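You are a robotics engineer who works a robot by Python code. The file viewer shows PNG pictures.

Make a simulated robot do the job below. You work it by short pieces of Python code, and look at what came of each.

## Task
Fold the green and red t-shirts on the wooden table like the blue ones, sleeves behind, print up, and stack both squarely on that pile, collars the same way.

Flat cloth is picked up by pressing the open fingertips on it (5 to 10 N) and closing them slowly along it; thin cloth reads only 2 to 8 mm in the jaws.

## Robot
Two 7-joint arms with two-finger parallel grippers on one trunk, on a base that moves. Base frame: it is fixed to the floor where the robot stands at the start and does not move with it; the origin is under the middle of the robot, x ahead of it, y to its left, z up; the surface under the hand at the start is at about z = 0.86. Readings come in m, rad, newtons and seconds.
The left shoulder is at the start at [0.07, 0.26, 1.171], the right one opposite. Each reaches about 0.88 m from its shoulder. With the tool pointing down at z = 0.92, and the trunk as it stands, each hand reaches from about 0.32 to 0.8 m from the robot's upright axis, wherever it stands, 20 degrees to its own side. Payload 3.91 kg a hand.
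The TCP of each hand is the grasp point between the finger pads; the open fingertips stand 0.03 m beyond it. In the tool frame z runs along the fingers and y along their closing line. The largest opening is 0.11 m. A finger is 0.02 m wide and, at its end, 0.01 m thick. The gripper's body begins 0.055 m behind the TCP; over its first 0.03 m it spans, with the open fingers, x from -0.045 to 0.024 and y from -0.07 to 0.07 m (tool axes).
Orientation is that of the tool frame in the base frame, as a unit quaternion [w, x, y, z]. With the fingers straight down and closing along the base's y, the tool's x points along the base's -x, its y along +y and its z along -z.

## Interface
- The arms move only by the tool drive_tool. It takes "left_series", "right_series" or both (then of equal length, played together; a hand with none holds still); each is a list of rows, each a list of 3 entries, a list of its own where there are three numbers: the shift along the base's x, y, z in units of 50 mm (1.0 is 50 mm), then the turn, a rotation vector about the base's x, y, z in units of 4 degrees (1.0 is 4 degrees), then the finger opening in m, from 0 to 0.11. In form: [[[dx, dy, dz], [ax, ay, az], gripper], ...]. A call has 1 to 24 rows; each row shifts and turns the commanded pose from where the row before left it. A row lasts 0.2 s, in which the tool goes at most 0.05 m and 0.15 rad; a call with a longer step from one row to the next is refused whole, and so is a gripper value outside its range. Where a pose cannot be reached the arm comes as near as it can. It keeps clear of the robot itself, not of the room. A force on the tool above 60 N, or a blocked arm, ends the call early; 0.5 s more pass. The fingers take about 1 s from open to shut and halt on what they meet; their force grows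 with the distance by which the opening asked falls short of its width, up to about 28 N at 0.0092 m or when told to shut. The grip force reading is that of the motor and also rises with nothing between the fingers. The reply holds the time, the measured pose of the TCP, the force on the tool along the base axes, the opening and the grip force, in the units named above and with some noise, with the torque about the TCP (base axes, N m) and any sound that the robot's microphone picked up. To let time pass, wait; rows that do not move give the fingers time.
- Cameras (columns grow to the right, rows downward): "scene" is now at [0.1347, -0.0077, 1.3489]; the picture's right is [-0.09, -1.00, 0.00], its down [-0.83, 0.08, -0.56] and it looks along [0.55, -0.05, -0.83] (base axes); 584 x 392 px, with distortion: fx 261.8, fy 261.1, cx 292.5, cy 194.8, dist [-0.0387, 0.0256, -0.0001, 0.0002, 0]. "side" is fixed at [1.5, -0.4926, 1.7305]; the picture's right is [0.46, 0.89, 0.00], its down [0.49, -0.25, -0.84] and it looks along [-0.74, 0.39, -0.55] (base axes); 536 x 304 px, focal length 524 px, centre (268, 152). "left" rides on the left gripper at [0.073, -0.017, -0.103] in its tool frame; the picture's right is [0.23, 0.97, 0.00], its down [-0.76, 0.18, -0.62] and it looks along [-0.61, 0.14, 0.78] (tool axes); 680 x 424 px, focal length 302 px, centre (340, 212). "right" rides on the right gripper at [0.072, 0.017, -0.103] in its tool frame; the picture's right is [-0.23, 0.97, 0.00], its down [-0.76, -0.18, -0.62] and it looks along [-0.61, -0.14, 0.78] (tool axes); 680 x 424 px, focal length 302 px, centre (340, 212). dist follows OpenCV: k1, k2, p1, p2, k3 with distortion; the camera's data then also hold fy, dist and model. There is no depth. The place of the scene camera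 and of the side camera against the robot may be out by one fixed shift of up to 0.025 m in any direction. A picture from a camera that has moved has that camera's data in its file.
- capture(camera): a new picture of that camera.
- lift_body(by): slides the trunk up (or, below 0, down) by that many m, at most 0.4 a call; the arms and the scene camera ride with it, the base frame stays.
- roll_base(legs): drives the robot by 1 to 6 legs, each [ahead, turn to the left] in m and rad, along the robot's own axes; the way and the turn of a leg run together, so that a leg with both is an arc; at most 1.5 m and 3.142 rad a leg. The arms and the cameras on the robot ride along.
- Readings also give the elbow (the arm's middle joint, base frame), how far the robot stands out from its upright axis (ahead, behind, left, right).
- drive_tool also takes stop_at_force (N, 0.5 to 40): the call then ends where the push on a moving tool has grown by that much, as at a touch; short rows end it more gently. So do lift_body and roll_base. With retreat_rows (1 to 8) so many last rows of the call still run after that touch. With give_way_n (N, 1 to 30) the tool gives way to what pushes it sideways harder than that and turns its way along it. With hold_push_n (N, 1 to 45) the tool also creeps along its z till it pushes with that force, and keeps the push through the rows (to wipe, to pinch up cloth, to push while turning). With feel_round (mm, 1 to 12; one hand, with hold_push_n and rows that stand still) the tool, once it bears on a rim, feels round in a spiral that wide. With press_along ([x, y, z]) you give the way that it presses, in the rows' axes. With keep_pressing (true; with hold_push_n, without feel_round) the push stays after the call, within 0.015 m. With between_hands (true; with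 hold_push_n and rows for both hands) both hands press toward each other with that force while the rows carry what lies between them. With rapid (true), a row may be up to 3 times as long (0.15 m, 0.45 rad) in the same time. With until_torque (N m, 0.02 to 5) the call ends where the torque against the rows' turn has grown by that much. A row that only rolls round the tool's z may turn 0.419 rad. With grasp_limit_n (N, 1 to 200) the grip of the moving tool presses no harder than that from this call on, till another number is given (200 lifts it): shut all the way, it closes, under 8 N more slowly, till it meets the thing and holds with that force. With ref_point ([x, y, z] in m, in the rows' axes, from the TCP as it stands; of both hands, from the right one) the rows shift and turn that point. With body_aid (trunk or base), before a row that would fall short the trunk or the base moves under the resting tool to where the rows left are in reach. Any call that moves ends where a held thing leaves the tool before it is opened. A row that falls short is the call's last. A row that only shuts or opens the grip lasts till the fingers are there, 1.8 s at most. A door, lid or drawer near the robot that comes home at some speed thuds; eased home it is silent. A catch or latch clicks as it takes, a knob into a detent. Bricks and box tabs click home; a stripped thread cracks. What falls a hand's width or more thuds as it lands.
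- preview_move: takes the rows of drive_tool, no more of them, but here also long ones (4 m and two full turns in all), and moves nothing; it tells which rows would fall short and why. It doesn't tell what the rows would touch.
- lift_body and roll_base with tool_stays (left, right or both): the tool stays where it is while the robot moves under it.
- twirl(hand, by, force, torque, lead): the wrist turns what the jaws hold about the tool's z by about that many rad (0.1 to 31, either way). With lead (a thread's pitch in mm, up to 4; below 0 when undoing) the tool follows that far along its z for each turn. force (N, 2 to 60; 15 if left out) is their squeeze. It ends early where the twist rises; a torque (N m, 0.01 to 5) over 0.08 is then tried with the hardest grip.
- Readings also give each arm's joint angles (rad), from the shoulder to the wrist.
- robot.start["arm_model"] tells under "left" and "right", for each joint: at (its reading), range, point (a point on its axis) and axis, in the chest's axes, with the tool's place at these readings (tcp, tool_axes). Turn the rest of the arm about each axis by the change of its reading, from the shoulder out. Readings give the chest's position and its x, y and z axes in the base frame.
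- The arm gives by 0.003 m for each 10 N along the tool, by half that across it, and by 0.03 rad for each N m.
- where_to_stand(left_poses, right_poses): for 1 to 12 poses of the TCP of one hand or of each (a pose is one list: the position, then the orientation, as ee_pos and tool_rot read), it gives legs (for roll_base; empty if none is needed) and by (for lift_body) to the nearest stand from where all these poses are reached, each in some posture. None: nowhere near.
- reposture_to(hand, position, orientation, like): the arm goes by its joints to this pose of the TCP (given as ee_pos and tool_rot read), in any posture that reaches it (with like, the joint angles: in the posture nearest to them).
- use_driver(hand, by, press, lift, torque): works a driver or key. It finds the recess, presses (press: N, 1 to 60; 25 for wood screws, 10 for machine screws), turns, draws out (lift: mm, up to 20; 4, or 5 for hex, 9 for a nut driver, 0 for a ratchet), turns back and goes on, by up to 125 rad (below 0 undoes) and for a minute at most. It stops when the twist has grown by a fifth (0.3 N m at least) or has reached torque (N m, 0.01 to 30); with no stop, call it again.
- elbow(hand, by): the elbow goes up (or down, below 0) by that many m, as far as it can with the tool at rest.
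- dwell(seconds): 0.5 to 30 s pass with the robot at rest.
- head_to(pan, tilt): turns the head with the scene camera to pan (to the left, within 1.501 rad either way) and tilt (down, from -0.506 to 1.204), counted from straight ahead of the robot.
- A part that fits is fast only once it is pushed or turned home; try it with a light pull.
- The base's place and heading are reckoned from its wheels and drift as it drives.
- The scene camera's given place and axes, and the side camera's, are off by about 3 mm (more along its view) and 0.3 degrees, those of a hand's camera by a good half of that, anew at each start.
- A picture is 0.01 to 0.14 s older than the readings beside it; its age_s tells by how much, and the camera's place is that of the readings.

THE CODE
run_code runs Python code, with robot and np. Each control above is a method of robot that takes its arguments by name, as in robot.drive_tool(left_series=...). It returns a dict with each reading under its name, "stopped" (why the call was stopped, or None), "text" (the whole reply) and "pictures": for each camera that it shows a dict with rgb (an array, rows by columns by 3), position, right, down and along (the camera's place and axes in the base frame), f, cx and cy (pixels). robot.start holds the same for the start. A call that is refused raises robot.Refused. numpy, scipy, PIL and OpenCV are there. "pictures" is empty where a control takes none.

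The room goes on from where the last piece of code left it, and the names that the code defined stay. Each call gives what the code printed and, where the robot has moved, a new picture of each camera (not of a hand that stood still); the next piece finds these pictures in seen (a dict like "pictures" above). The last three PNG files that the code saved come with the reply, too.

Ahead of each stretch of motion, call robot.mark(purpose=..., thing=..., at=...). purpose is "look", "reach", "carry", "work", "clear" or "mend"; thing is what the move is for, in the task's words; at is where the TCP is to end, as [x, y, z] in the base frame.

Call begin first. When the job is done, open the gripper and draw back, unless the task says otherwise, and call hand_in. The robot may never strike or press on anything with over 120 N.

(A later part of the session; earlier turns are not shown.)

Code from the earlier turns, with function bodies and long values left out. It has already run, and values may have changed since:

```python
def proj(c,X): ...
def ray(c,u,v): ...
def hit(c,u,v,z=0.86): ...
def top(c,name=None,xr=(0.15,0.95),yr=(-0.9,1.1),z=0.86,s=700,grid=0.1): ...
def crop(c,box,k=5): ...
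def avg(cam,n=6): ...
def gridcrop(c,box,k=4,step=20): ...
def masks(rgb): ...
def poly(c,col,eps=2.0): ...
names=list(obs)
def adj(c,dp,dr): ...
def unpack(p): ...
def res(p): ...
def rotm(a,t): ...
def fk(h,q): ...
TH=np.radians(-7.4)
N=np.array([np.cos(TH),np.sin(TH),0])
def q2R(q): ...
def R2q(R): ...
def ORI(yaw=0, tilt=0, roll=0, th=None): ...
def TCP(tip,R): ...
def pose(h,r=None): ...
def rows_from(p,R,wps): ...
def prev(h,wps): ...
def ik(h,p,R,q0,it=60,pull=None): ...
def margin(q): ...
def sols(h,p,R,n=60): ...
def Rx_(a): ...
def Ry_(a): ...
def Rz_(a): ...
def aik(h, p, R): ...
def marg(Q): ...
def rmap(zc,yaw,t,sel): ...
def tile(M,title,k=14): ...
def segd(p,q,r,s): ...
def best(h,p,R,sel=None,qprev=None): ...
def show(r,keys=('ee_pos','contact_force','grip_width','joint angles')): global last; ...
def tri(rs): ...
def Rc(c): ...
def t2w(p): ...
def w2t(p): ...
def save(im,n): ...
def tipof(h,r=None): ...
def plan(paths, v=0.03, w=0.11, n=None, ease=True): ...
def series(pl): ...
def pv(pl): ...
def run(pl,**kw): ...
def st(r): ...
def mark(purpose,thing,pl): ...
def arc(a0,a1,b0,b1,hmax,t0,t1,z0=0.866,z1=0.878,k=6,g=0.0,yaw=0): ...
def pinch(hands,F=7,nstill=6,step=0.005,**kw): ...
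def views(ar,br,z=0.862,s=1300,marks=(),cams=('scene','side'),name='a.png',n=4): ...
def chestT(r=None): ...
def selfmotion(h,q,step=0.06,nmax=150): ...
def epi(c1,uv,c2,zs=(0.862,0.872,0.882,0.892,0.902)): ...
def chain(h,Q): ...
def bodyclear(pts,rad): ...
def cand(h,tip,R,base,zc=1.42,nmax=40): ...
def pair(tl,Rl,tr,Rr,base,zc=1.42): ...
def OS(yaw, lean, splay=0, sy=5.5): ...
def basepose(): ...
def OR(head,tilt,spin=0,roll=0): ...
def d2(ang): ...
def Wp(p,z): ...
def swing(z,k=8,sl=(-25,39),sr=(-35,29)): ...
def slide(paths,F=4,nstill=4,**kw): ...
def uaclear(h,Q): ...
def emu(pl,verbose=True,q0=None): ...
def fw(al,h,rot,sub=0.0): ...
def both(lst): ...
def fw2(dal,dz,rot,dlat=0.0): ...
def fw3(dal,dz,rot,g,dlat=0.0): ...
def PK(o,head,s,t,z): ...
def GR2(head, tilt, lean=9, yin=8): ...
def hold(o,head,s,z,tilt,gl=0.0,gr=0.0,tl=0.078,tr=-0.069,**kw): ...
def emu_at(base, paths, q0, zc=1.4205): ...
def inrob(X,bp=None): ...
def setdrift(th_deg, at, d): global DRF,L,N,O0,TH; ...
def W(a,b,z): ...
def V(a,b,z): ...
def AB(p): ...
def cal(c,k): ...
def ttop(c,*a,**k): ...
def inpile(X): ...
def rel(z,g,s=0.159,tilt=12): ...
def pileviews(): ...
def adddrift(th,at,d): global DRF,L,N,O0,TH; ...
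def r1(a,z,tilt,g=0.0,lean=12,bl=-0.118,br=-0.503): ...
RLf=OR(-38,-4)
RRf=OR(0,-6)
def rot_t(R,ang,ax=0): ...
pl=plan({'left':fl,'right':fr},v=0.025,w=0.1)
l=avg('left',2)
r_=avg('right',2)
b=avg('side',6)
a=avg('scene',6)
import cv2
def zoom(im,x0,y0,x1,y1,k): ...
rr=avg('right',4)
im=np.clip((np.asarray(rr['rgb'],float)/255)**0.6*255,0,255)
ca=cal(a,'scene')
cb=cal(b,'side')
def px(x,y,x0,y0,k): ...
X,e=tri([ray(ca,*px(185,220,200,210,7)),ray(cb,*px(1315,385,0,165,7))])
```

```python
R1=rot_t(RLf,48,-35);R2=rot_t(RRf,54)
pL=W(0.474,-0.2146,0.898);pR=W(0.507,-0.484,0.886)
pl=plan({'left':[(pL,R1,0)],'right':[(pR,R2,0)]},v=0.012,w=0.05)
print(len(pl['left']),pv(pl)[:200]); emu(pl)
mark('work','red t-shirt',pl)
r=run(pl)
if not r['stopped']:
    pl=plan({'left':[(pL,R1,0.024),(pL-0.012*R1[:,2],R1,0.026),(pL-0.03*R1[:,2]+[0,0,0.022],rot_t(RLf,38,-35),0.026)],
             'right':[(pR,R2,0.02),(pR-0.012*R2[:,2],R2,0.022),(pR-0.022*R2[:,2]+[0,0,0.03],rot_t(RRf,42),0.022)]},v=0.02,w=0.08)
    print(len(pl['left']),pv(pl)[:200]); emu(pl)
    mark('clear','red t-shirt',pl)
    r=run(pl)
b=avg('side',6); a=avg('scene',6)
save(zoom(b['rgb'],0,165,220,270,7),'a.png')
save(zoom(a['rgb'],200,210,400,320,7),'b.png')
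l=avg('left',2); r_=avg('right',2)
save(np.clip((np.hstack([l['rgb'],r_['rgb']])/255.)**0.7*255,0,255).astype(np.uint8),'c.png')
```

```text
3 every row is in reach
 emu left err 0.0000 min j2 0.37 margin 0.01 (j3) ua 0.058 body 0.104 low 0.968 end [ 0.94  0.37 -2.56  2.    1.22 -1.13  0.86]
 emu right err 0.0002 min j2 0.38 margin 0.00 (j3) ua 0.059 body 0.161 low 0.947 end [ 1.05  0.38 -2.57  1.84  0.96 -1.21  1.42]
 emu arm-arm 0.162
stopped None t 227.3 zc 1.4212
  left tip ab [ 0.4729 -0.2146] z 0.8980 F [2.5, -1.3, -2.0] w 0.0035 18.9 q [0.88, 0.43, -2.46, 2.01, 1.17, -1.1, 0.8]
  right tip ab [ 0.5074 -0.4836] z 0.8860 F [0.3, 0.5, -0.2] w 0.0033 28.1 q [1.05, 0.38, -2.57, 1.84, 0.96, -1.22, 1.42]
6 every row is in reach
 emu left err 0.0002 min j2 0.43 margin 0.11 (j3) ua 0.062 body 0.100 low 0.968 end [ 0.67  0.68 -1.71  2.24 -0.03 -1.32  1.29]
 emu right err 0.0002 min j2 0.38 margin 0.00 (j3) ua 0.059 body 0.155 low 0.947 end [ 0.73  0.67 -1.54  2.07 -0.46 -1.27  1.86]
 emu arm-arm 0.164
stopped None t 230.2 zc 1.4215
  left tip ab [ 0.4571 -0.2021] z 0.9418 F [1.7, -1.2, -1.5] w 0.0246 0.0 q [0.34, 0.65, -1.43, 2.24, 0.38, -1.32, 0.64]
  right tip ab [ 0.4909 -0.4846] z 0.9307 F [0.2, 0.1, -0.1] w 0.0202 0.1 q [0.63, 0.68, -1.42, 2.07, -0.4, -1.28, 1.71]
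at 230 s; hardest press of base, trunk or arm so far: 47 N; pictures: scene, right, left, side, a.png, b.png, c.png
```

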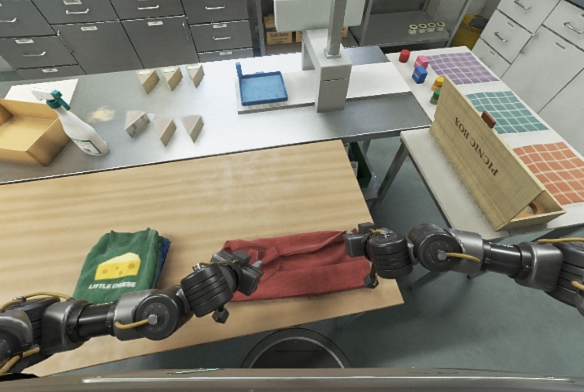

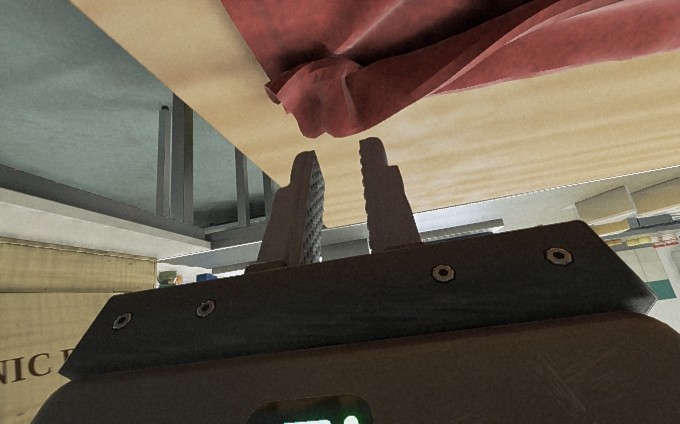

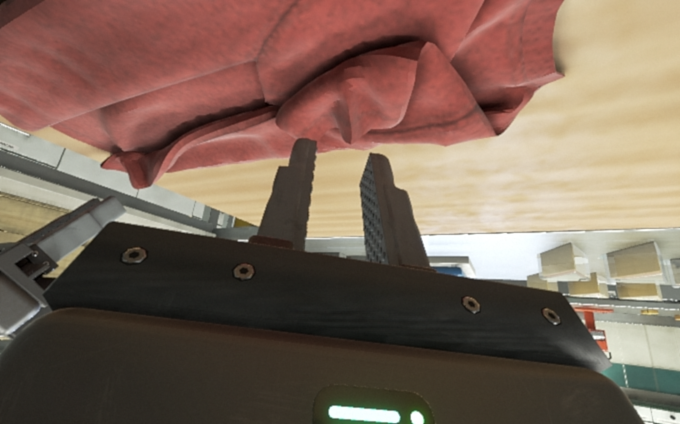

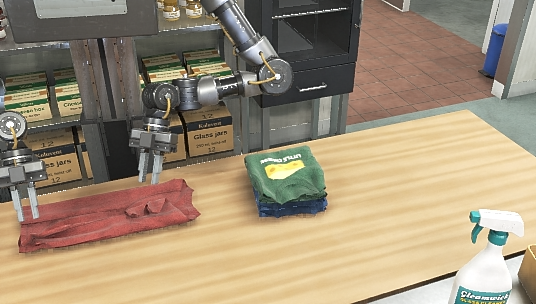

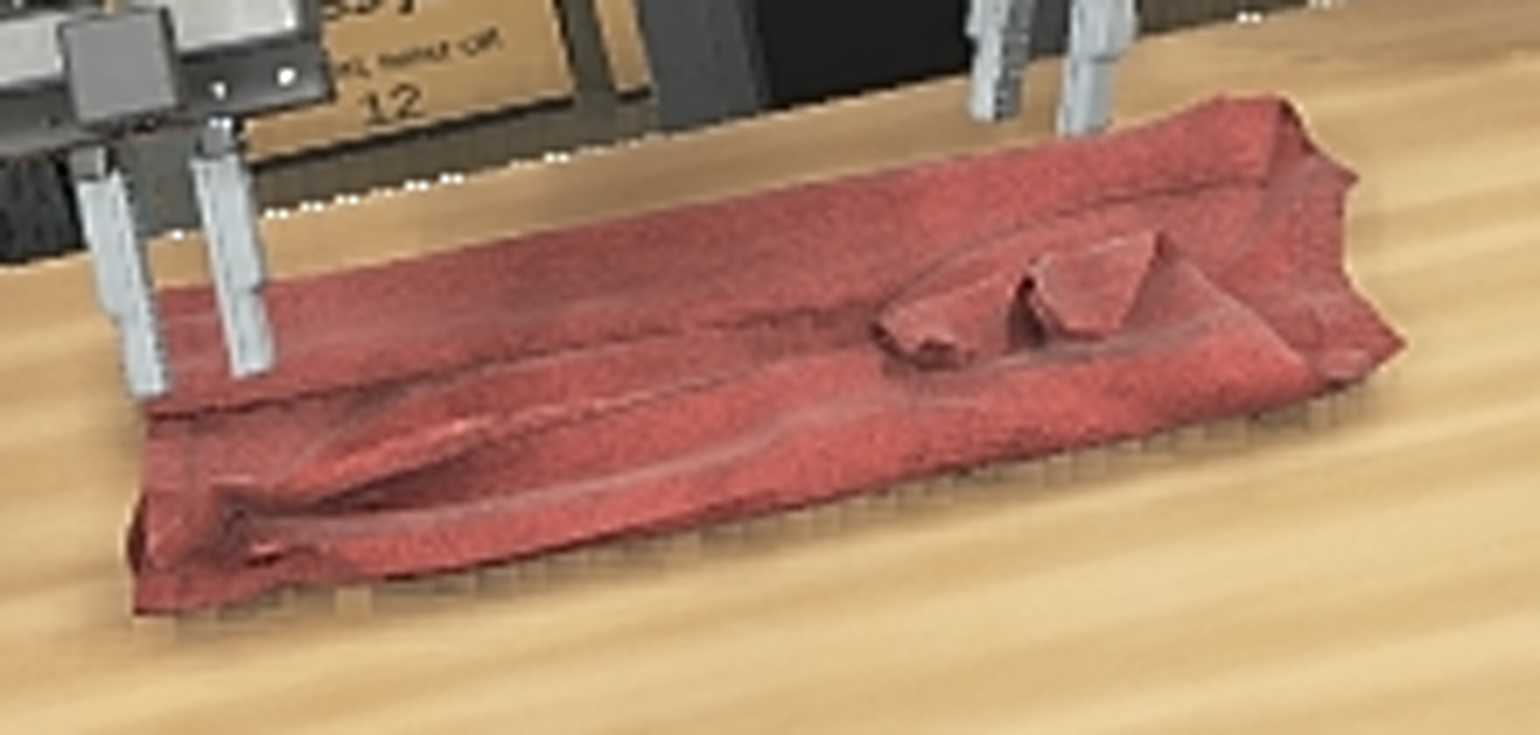

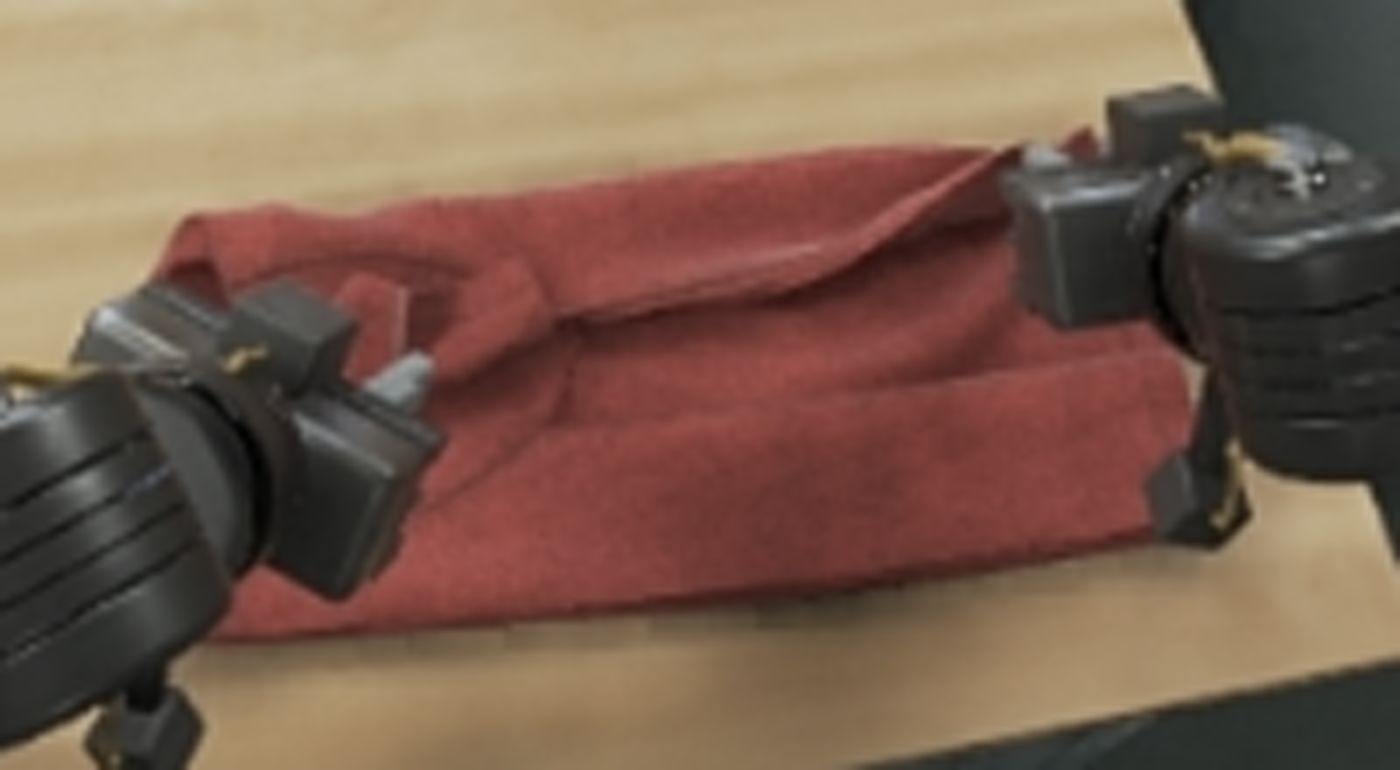

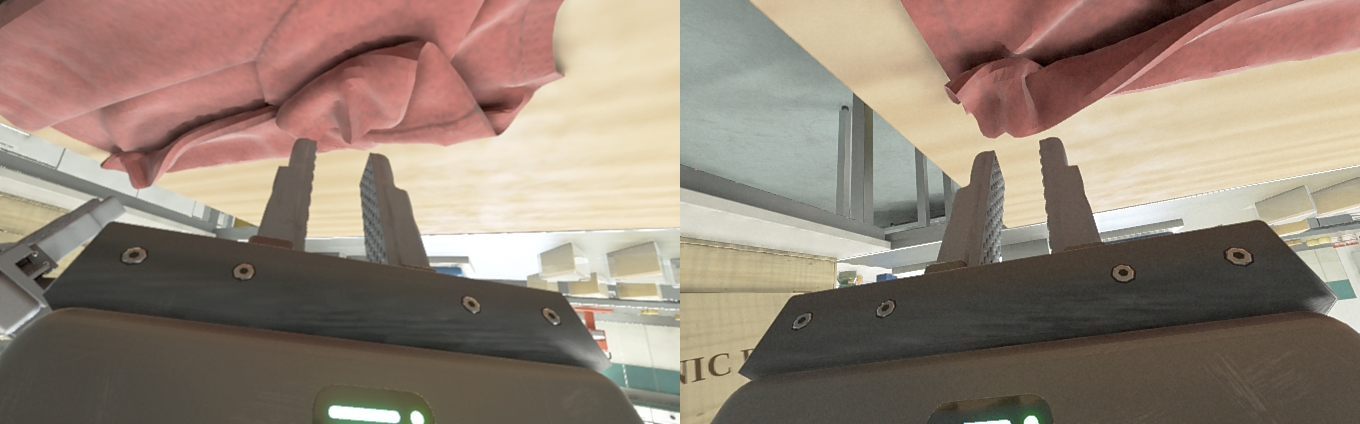

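```python
L=avg('left',5);Rr_=avg('right',5)
def gam(c,g=0.7):
    c=dict(c);c['rgb']=np.clip((np.asarray(c['rgb'],float)/255)**g*255,0,255).astype(np.uint8);return c
save(np.vstack([gridcrop(gam(L),(240,20,560,170),4),gridcrop(gam(Rr_),(240,0,560,150),4)]),'a.png')
save(np.hstack([gridcrop(gam(b),(110,180,200,230),9,10),gridcrop(gam(b),(5,210,95,260),9,10)]),'b.png')
save(np.hstack([gridcrop(gam(a),(220,225,300,275),10,10),gridcrop(gam(a),(300,215,380,265),10,10)]),'c.png')
```

```text
at 230 s; hardest press of base, trunk or arm so far: 47 N; pictures: a.png, b.png, c.png
```

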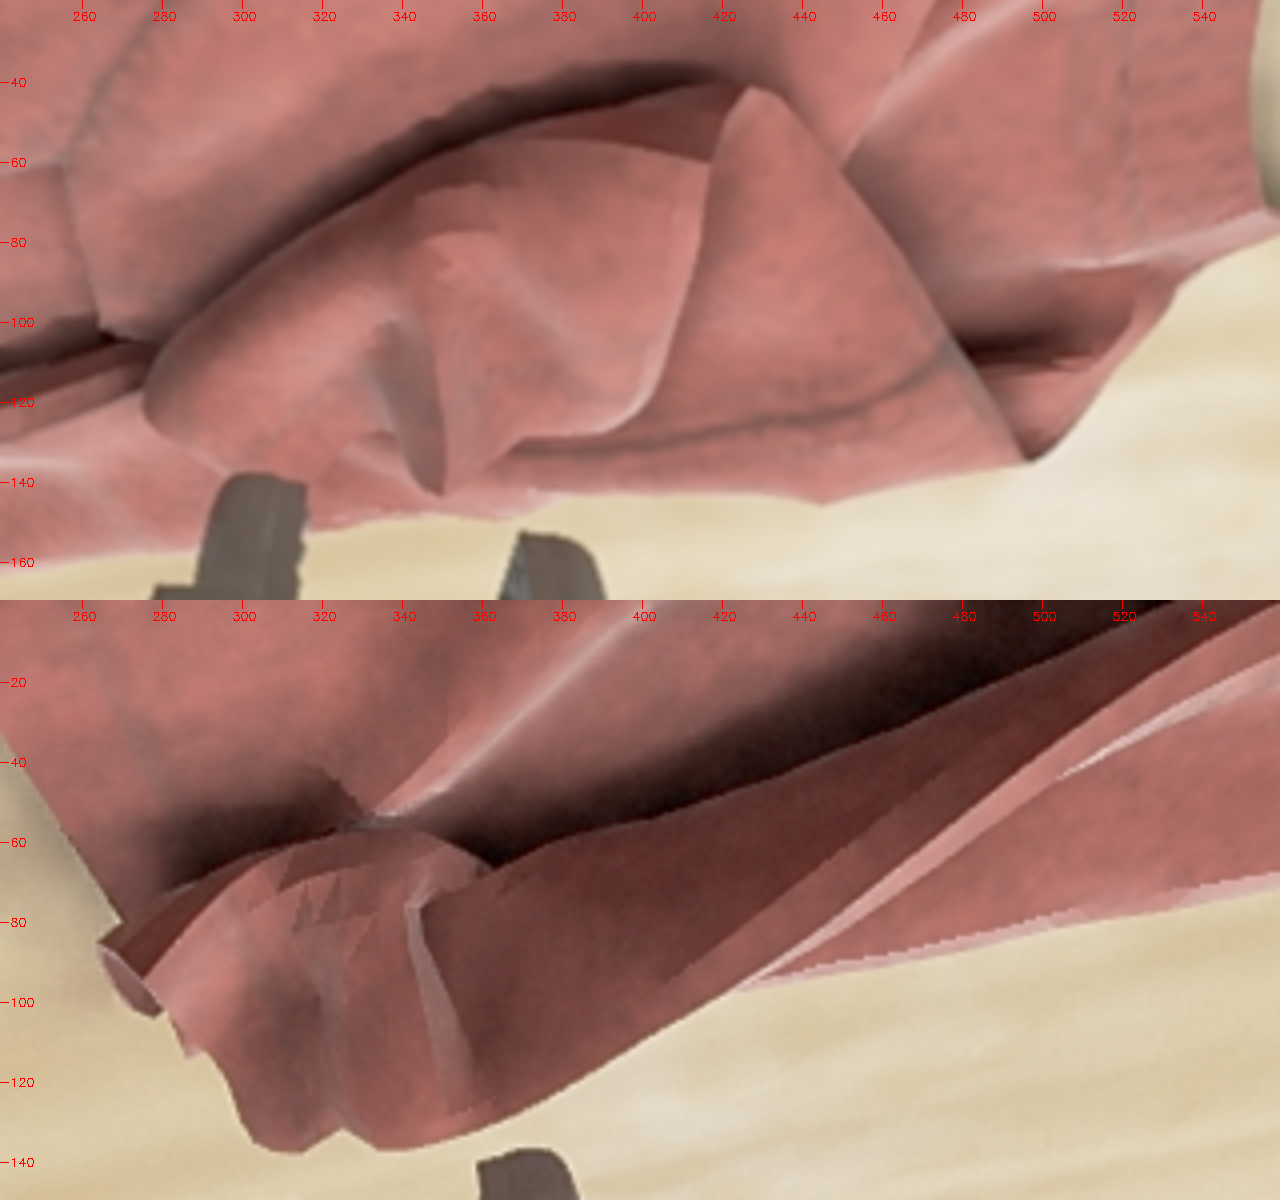

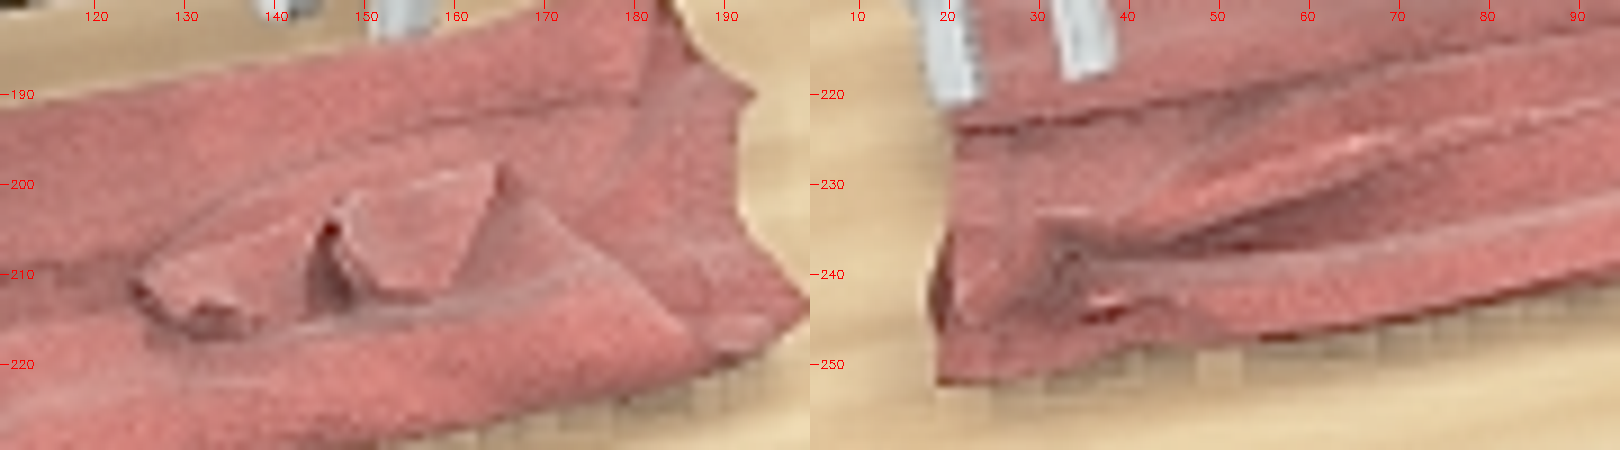

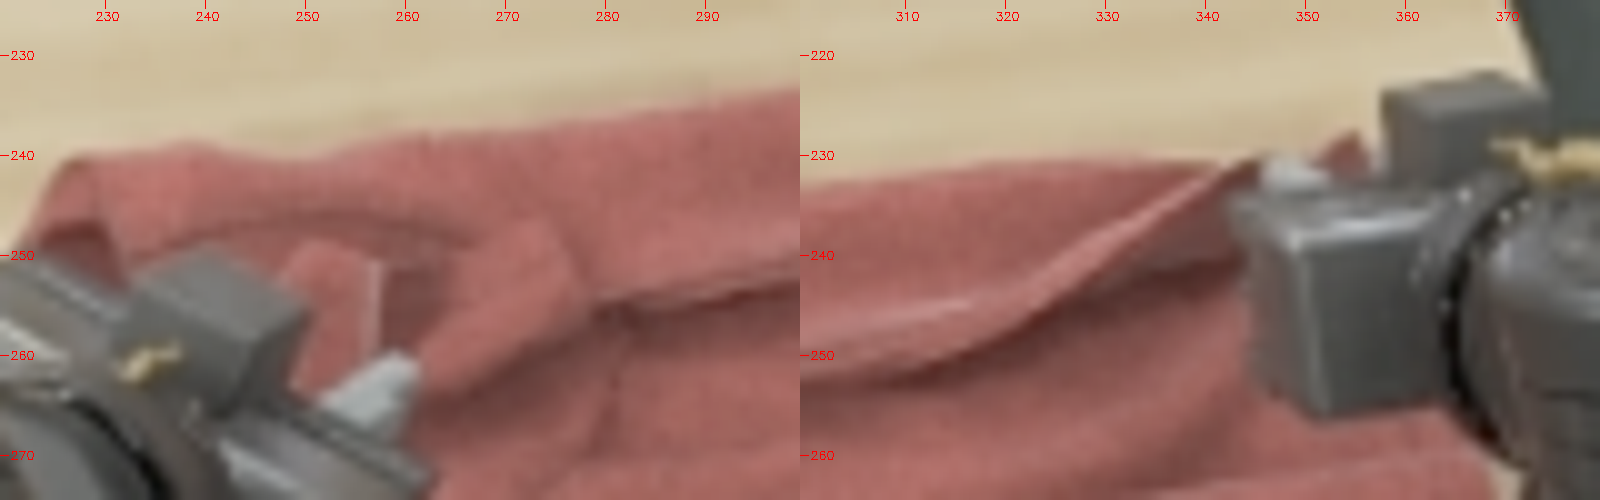

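```python
ca=cal(a,'scene');cb=cal(b,'side')
try:
    cL=cal(L,'left');cR=cal(Rr_,'right')
except Exception as ex:
    print(ex);cL=L;cR=Rr_
def T(nm,*rs):
    X,e=tri([ray(c,u,v) for c,u,v in rs]);print(nm,AB(X).round(4),round(X[2],4),'err %.4f'%e);return X
T('ridge top',(cL,350,143),(cb,146.5,203.5),(ca,257,250.5))
T('ridge top',(cL,350,143),(cb,146.5,203.5))
T('cuff corner top',(cL,398,122),(cb,157,212))
T('cuff fold top end',(cL,428,42),(cb,165,198))
T('cuff fold low end',(cL,276,121),(cb,125,211),(ca,277,254))
T('cuff corner low',(cb,133,213.5),(ca,272,247))
T('sleeve sh',(cL,497,135),(cb,187,218),(ca,227,240.5))
T('hem lip top',(cR,335,136),(cb,31,234))
T('hem lip top2',(cR,312,137),(cb,24,240))
T('hem lip top2b',(cR,312,137),(cb,29,234))
T('hem corner',(cR,287,113),(cb,22,245))
T('hem fold',(cR,265,86),(cb,19.5,236))
T('hem lip scene',(cR,312,137),(ca,355,228))
T('side edge',(cR,424,96),(cb,45,233))
T('side edge',(cR,505,43),(cb,65,226))
T('side edge',(cR,505,43),(ca,323,243))
T('lipL',(cL,143,187),(cR,323,136))
```

```text
Traceback (most recent call last):
  File "code93", line 8, in <module>
    T('ridge top',(cL,350,143),(cb,146.5,203.5),(ca,257,250.5))
    ~^^^^^^^^^^^^^^^^^^^^^^^^^^^^^^^^^^^^^^^^^^^^^^^^^^^^^^^^^^
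  File "code93", line 7, in T
    X,e=tri([ray(c,u,v) for c,u,v in rs]);print(nm,AB(X).round(4),round(X[2],4),'err %.4f'%e);return X
                                                   ~~^^^
  File "code68", line 10, in AB
    def AB(p): p=np.asarray(p,float)[...,:2]-O0[:2]; return np.array([p@N[:2],p@L[:2]]).T
                                                                                ~^^^^
KeyError: slice(None, 2, None)
at 230 s; hardest press of base, trunk or arm so far: 47 N; pictures: none, as the robot has not moved
```

```python
imL=L; L=np.cross([0,0,1.0],N)
print(N,L,TH,np.degrees(np.arctan2(N[1],N[0])))
import types
used=set()
for k,f in list(globals().items()):
    if isinstance(f,types.FunctionType) and f.__globals__ is globals():
        def names(co):
            import dis
            s={i.argval for i in dis.get_instructions(co) if i.opname=='LOAD_GLOBAL'}
            for c in co.co_consts:
                if isinstance(c,types.CodeType): s|=names(c)
            return s
        for n_ in names(f.__code__):
            if n_ in globals() and not isinstance(globals()[n_],(types.FunctionType,types.ModuleType,type)): used.add(n_)
        if k!='TT' and {'T','a','b','l','X','e','R1','R2','pL','pR','px','zoom','gam','ca','cb','cL','cR'}&names(f.__code__): print('uses',k,{'T','a','b','l','X','e','R1','R2','pL','pR','px','zoom','gam','ca','cb','cL','cR'}&names(f.__code__))
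print(sorted(used))
print(AB(tipof('left')[0]))
def TT(nm,*rs):
    X,e=tri([ray(c,u,v) for c,u,v in rs]);print(nm,AB(X).round(4),round(X[2],4),'err %.4f'%e);return X
TT('ridge top',(cL,350,143),(cb,146.5,203.5),(ca,257,250.5))
TT('ridge top',(cL,350,143),(cb,146.5,203.5))
TT('cuff corner top',(cL,398,122),(cb,157,212))
TT('cuff fold top end',(cL,428,42),(cb,165,198))
TT('cuff fold low end',(cL,276,121),(cb,125,211),(ca,277,254))
TT('cuff corner low',(cb,133,213.5),(ca,272,247))
TT('sleeve sh',(cL,497,135),(cb,187,218),(ca,227,240.5))
TT('hem lip top',(cR,335,136),(cb,31,234))
TT('hem lip top2',(cR,312,137),(cb,24,240))
TT('hem lip top2b',(cR,312,137),(cb,29,234))
TT('hem corner',(cR,287,113),(cb,22,245))
TT('hem fold',(cR,265,86),(cb,19.5,236))
TT('hem lip scene',(cR,312,137),(ca,355,228))
TT('side edge',(cR,424,96),(cb,45,233))
TT('side edge',(cR,505,43),(cb,65,226))
TT('side edge',(cR,505,43),(ca,323,243))
TT('lipL',(cL,143,187),(cR,323,136));
```

```text
[ 0.99376792 -0.11146893  0.        ] [ 0.11146893  0.99376792 -0.        ] -0.11170107212763711 -6.400000000000001
['A76', 'AMn', 'BO', 'CAL', 'DR', 'DRF', 'GR', 'L', 'L0', 'LIM', 'Ls', 'MY', 'N', 'N0', 'O0', 'PC', 'PD', 'R0', 'RL', 'RL0', 'RR', 'RR0', 'S0', 'TH', 'TH0', 'Z', 'ang0', 'ang1', 'cams', 'dr_cam', 'e_s', 'e_t', 'i0', 'last', 'm0', 'm1', 'obs', 'piv', 'q4g', 'q6g', 'q7g', 'rng', 'robot', 's4n', 's4x', 's4z', 'tL', 'tL0', 'tR', 'tR0', 'xs', 'ys']
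[ 0.45706274 -0.20212387]
ridge top [ 0.4988 -0.2164] 0.9065 err 0.0024
ridge top [ 0.4961 -0.216 ] 0.9058 err 0.0010
cuff corner top [ 0.5131 -0.1921] 0.8845 err 0.0020
cuff fold top end [ 0.4584 -0.1616] 0.8803 err 0.0025
cuff fold low end [ 0.4848 -0.2702] 0.8871 err 0.0035
cuff corner low [ 0.509  -0.2553] 0.8937 err 0.0036
sleeve sh [ 0.5572 -0.1291] 0.8809 err 0.0015
hem lip top [ 0.5132 -0.4864] 0.903 err 0.0010
hem lip top2 [ 0.5207 -0.5025] 0.896 err 0.0004
hem lip top2b [ 0.5086 -0.4953] 0.902 err 0.0052
hem corner [ 0.5145 -0.5133] 0.8785 err 0.0025
hem fold [ 0.4843 -0.5167] 0.8816 err 0.0004
hem lip scene [ 0.5227 -0.5066] 0.896 err 0.0034
side edge [ 0.5083 -0.4454] 0.8948 err 0.0113
side edge [ 0.4883 -0.4047] 0.8886 err 0.0084
side edge [ 0.4901 -0.401 ] 0.8928 err 0.0063
lipL [ 0.5234 -0.4963] 0.8967 err 0.0010
at 230 s; hardest press of base, trunk or arm so far: 47 N; pictures: none, as the robot has not moved
```

```python
def OL(t): return OR(-30,t,36)
sl=[(W(0.505,-0.220,0.936),OL(14),0.028),(W(0.535,-0.226,0.908),OL(-2),0.028),(W(0.527,-0.228,0.888),OL(-5),0.028),(W(0.50,-0.234,0.888),OL(4),0.028),(W(0.465,-0.241,0.887),OL(19),0.028),(W(0.425,-0.249,0.886),OL(31),0.028)]
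sr=[(W(0.528,-0.484,0.928),OR(0,12),0.028),(W(0.549,-0.484,0.902),OR(0,-3),0.028),(W(0.538,-0.484,0.886),OR(0,-5),0.028),(W(0.507,-0.484,0.887),OR(0,7),0.028),(W(0.477,-0.484,0.884),OR(0,24),0.028),(W(0.447,-0.484,0.880),OR(0,35),0.028)]
pl=plan({'left':sl,'right':sr},v=0.022,w=0.11)
print(len(pl['left']),pv(pl)[:300]); emu(pl);
```

```text
21 every row is in reach
 emu left err 0.0002 min j2 -0.01 margin 0.06 (j6) ua 0.024 body 0.049 low 0.978 end [ 0.45  0.41 -1.8   2.02  1.04 -1.34  1.05]
 emu right err 0.0007 min j2 0.28 margin 0.00 (j5) ua 0.050 body 0.141 low 0.966 end [ 0.93  0.6  -2.17  2.02  0.27 -1.25  1.65]
 emu arm-arm 0.098
at 230 s; hardest press of base, trunk or arm so far: 47 N; pictures: scene, side
```

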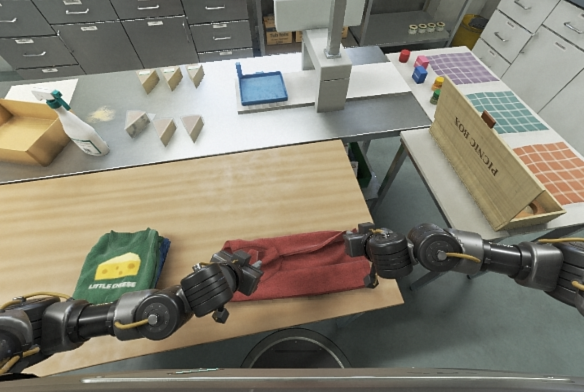

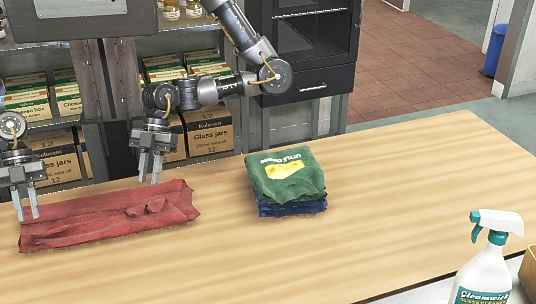

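```python
def look3():
    b=avg('side',6); a=avg('scene',6)
    save(zoom(b['rgb'],0,165,220,270,7),'a.png')
    save(zoom(a['rgb'],200,210,400,320,7),'b.png')
    l=avg('left',2); r_=avg('right',2)
    save(np.clip((np.hstack([l['rgb'],r_['rgb']])/255.)**0.7*255,0,255).astype(np.uint8),'c.png')
pl=plan({'left':sl[:5],'right':sr[:5]},v=0.022,w=0.11)
robot.mark(purpose='work',thing='red t-shirt',at=[float(x) for x in TCP(sl[-1][0],sl[-1][1])])
r=run(pl)
look3()
```

```text
stopped None t 234.5 zc 1.4207
  left tip ab [ 0.4643 -0.2412] z 0.8872 F [1.2, -0.5, -0.8] w 0.0275 0.0 q [0.01, 0.21, -0.85, 1.97, 0.38, -1.53, 0.78]
  right tip ab [ 0.4767 -0.4834] z 0.8840 F [0.2, 0.0, -0.5] w 0.0262 0.2 q [0.91, 0.55, -1.68, 1.91, -0.96, -1.03, 2.43]
at 235 s; hardest press of base, trunk or arm so far: 47 N; pictures: scene, right, left, side, a.png, b.png, c.png
```

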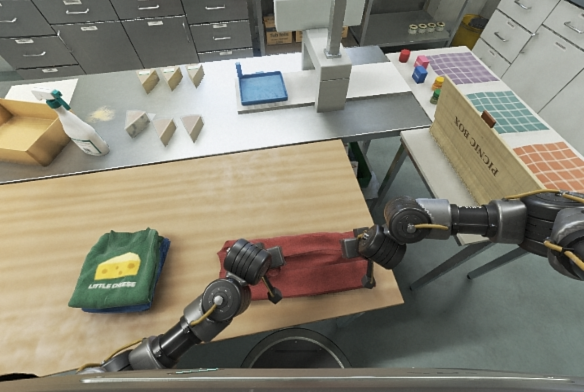

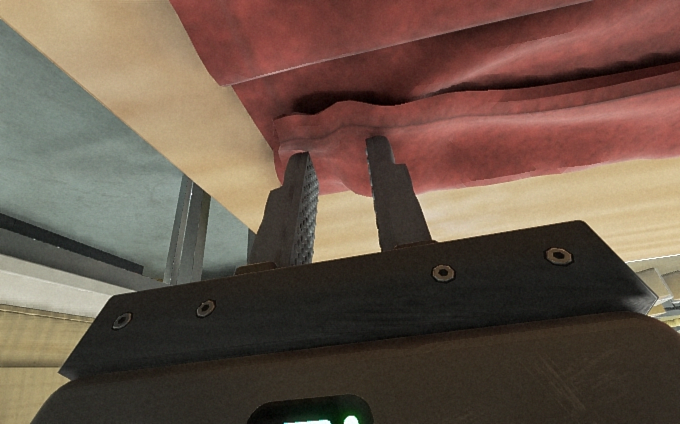

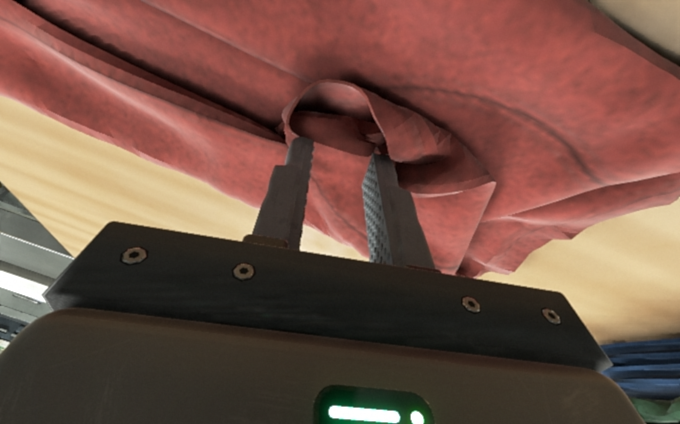

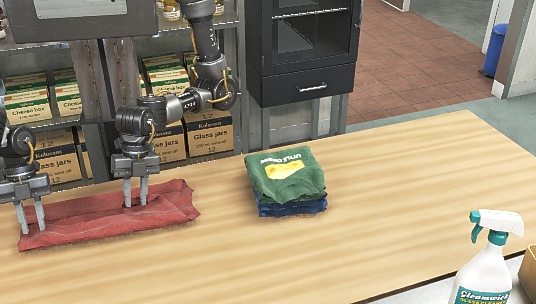

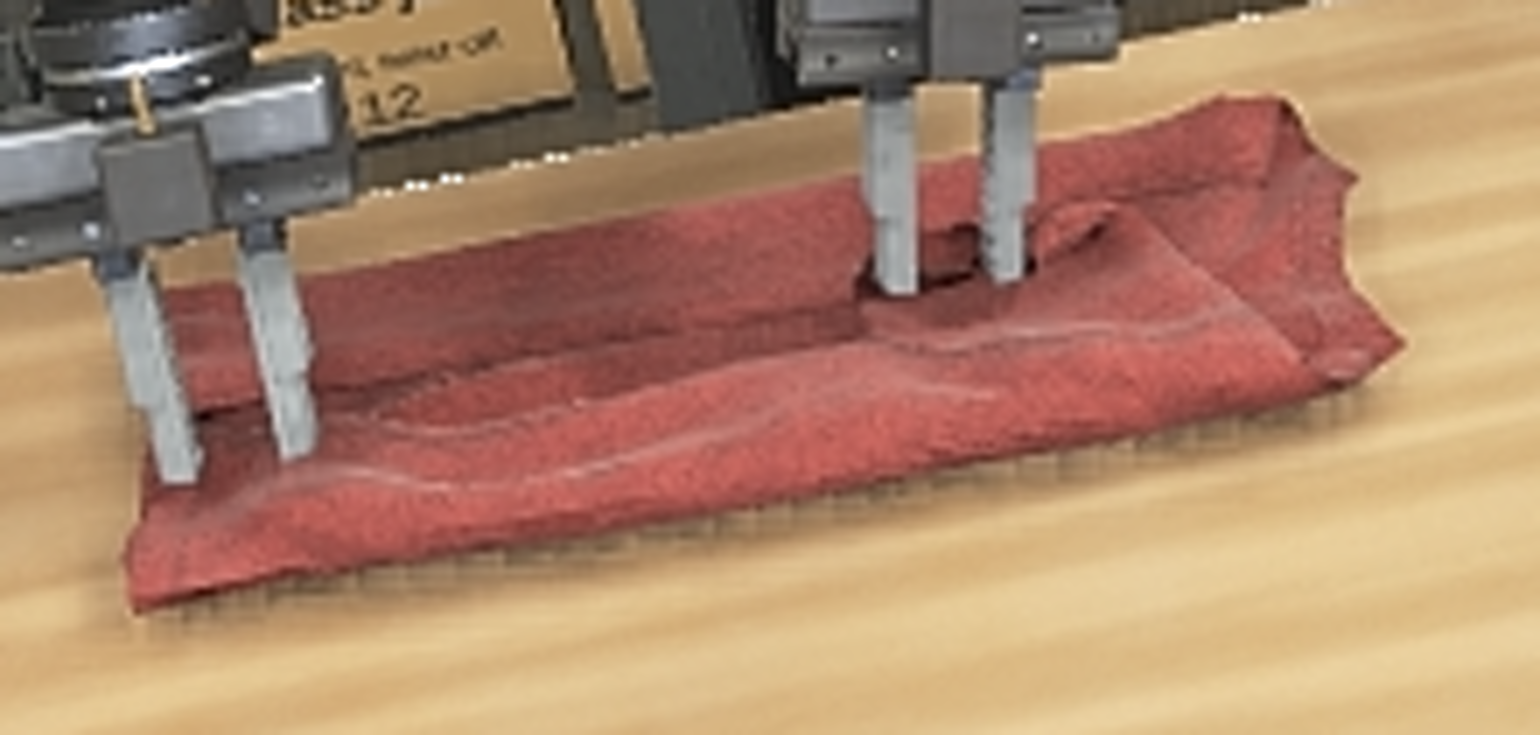

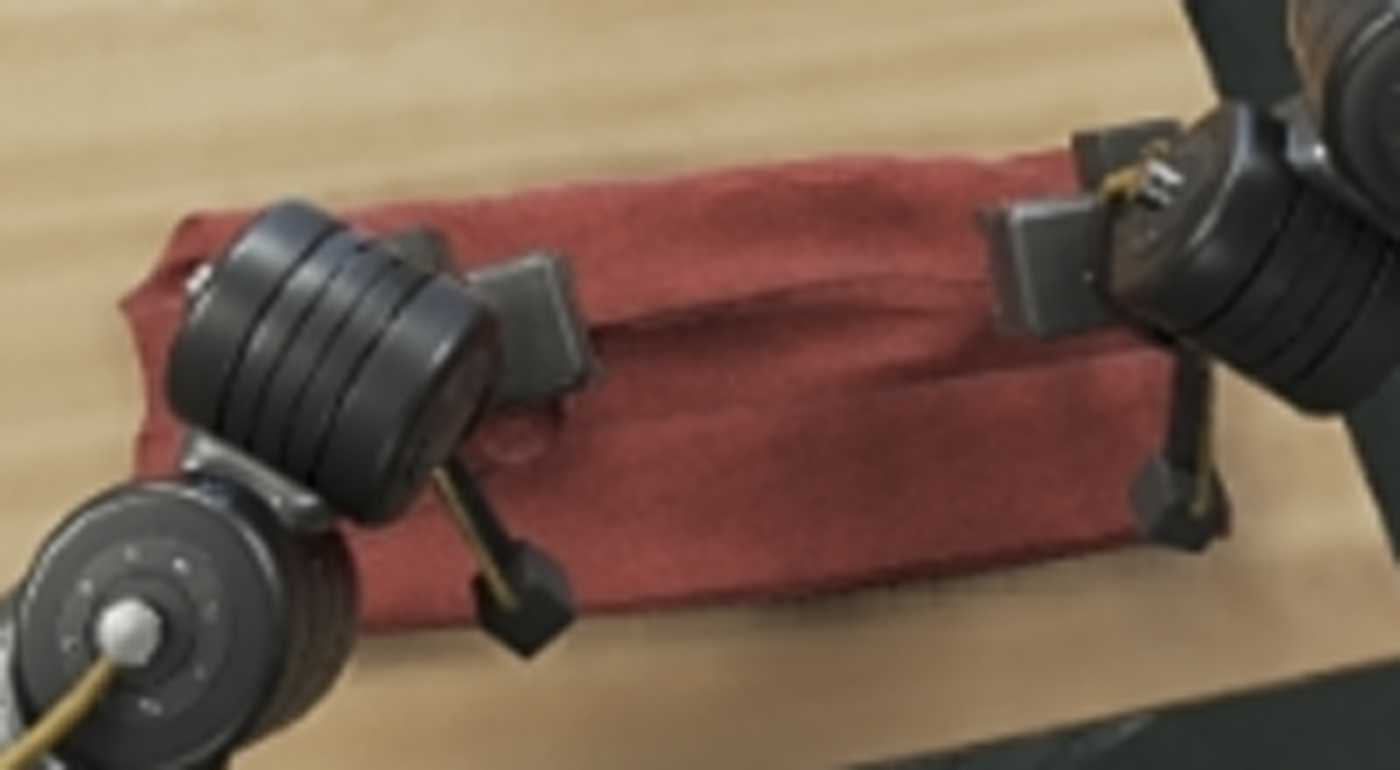

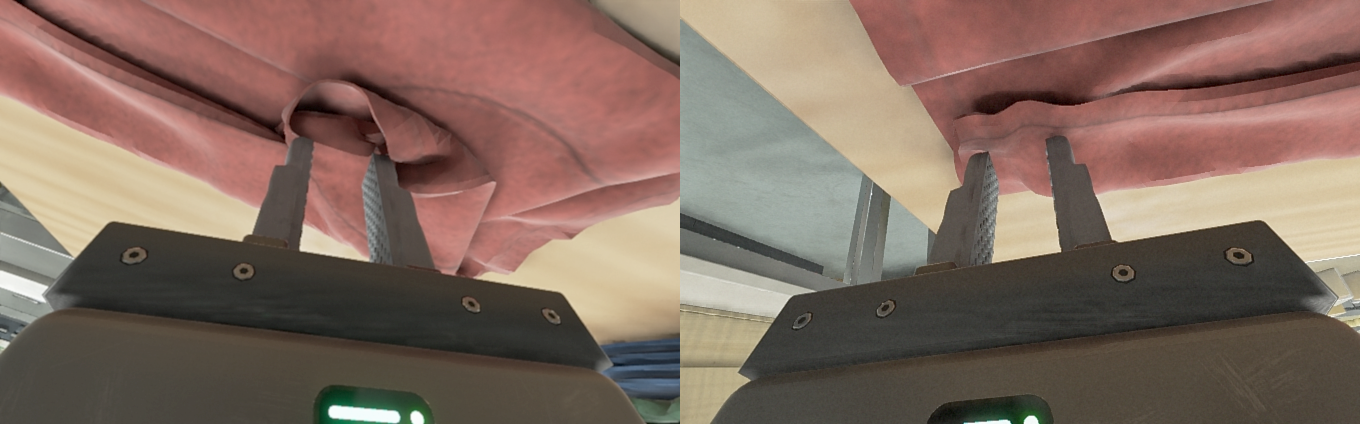

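```python
sl2=[(W(0.44,-0.237,0.886),OL(26),0.036),(W(0.408,-0.234,0.884),OL(32),0.04)]
sr2=[(W(0.466,-0.484,0.887),OR(0,25),0.026),(W(0.458,-0.484,0.905),OR(0,24),0.02)]
pl=plan({'left':sl2,'right':sr2},v=0.018,w=0.1)
print(len(pl['left']),pv(pl)[:300]); emu(pl)
mark('work','red t-shirt',pl)
r=run(pl)
look3()
```

```text
4 every row is in reach
 emu left err 0.0002 min j2 0.30 margin 0.09 (j5) ua 0.051 body 0.057 low 0.974 end [ 0.74  0.3  -2.35  2.04  1.37 -1.39  1.25]
 emu right err 0.0001 min j2 0.55 margin 0.32 (j5) ua 0.072 body 0.172 low 0.985 end [ 0.91  0.55 -1.65  2.01 -1.15 -1.07  2.63]
 emu arm-arm 0.113
stopped None t 236.3 zc 1.4214
  left tip ab [ 0.4077 -0.234 ] z 0.8844 F [1.5, -0.9, -1.4] w 0.0396 0.2 q [0.6, 0.34, -2.16, 2.03, 1.45, -1.34, 0.98]
  right tip ab [ 0.4581 -0.4844] z 0.9047 F [0.0, 0.1, -0.4] w 0.0191 0.2 q [0.92, 0.55, -1.67, 2.01, -1.12, -1.07, 2.62]
at 236 s; hardest press of base, trunk or arm so far: 47 N; pictures: scene, right, left, side, a.png, b.png, c.png
```

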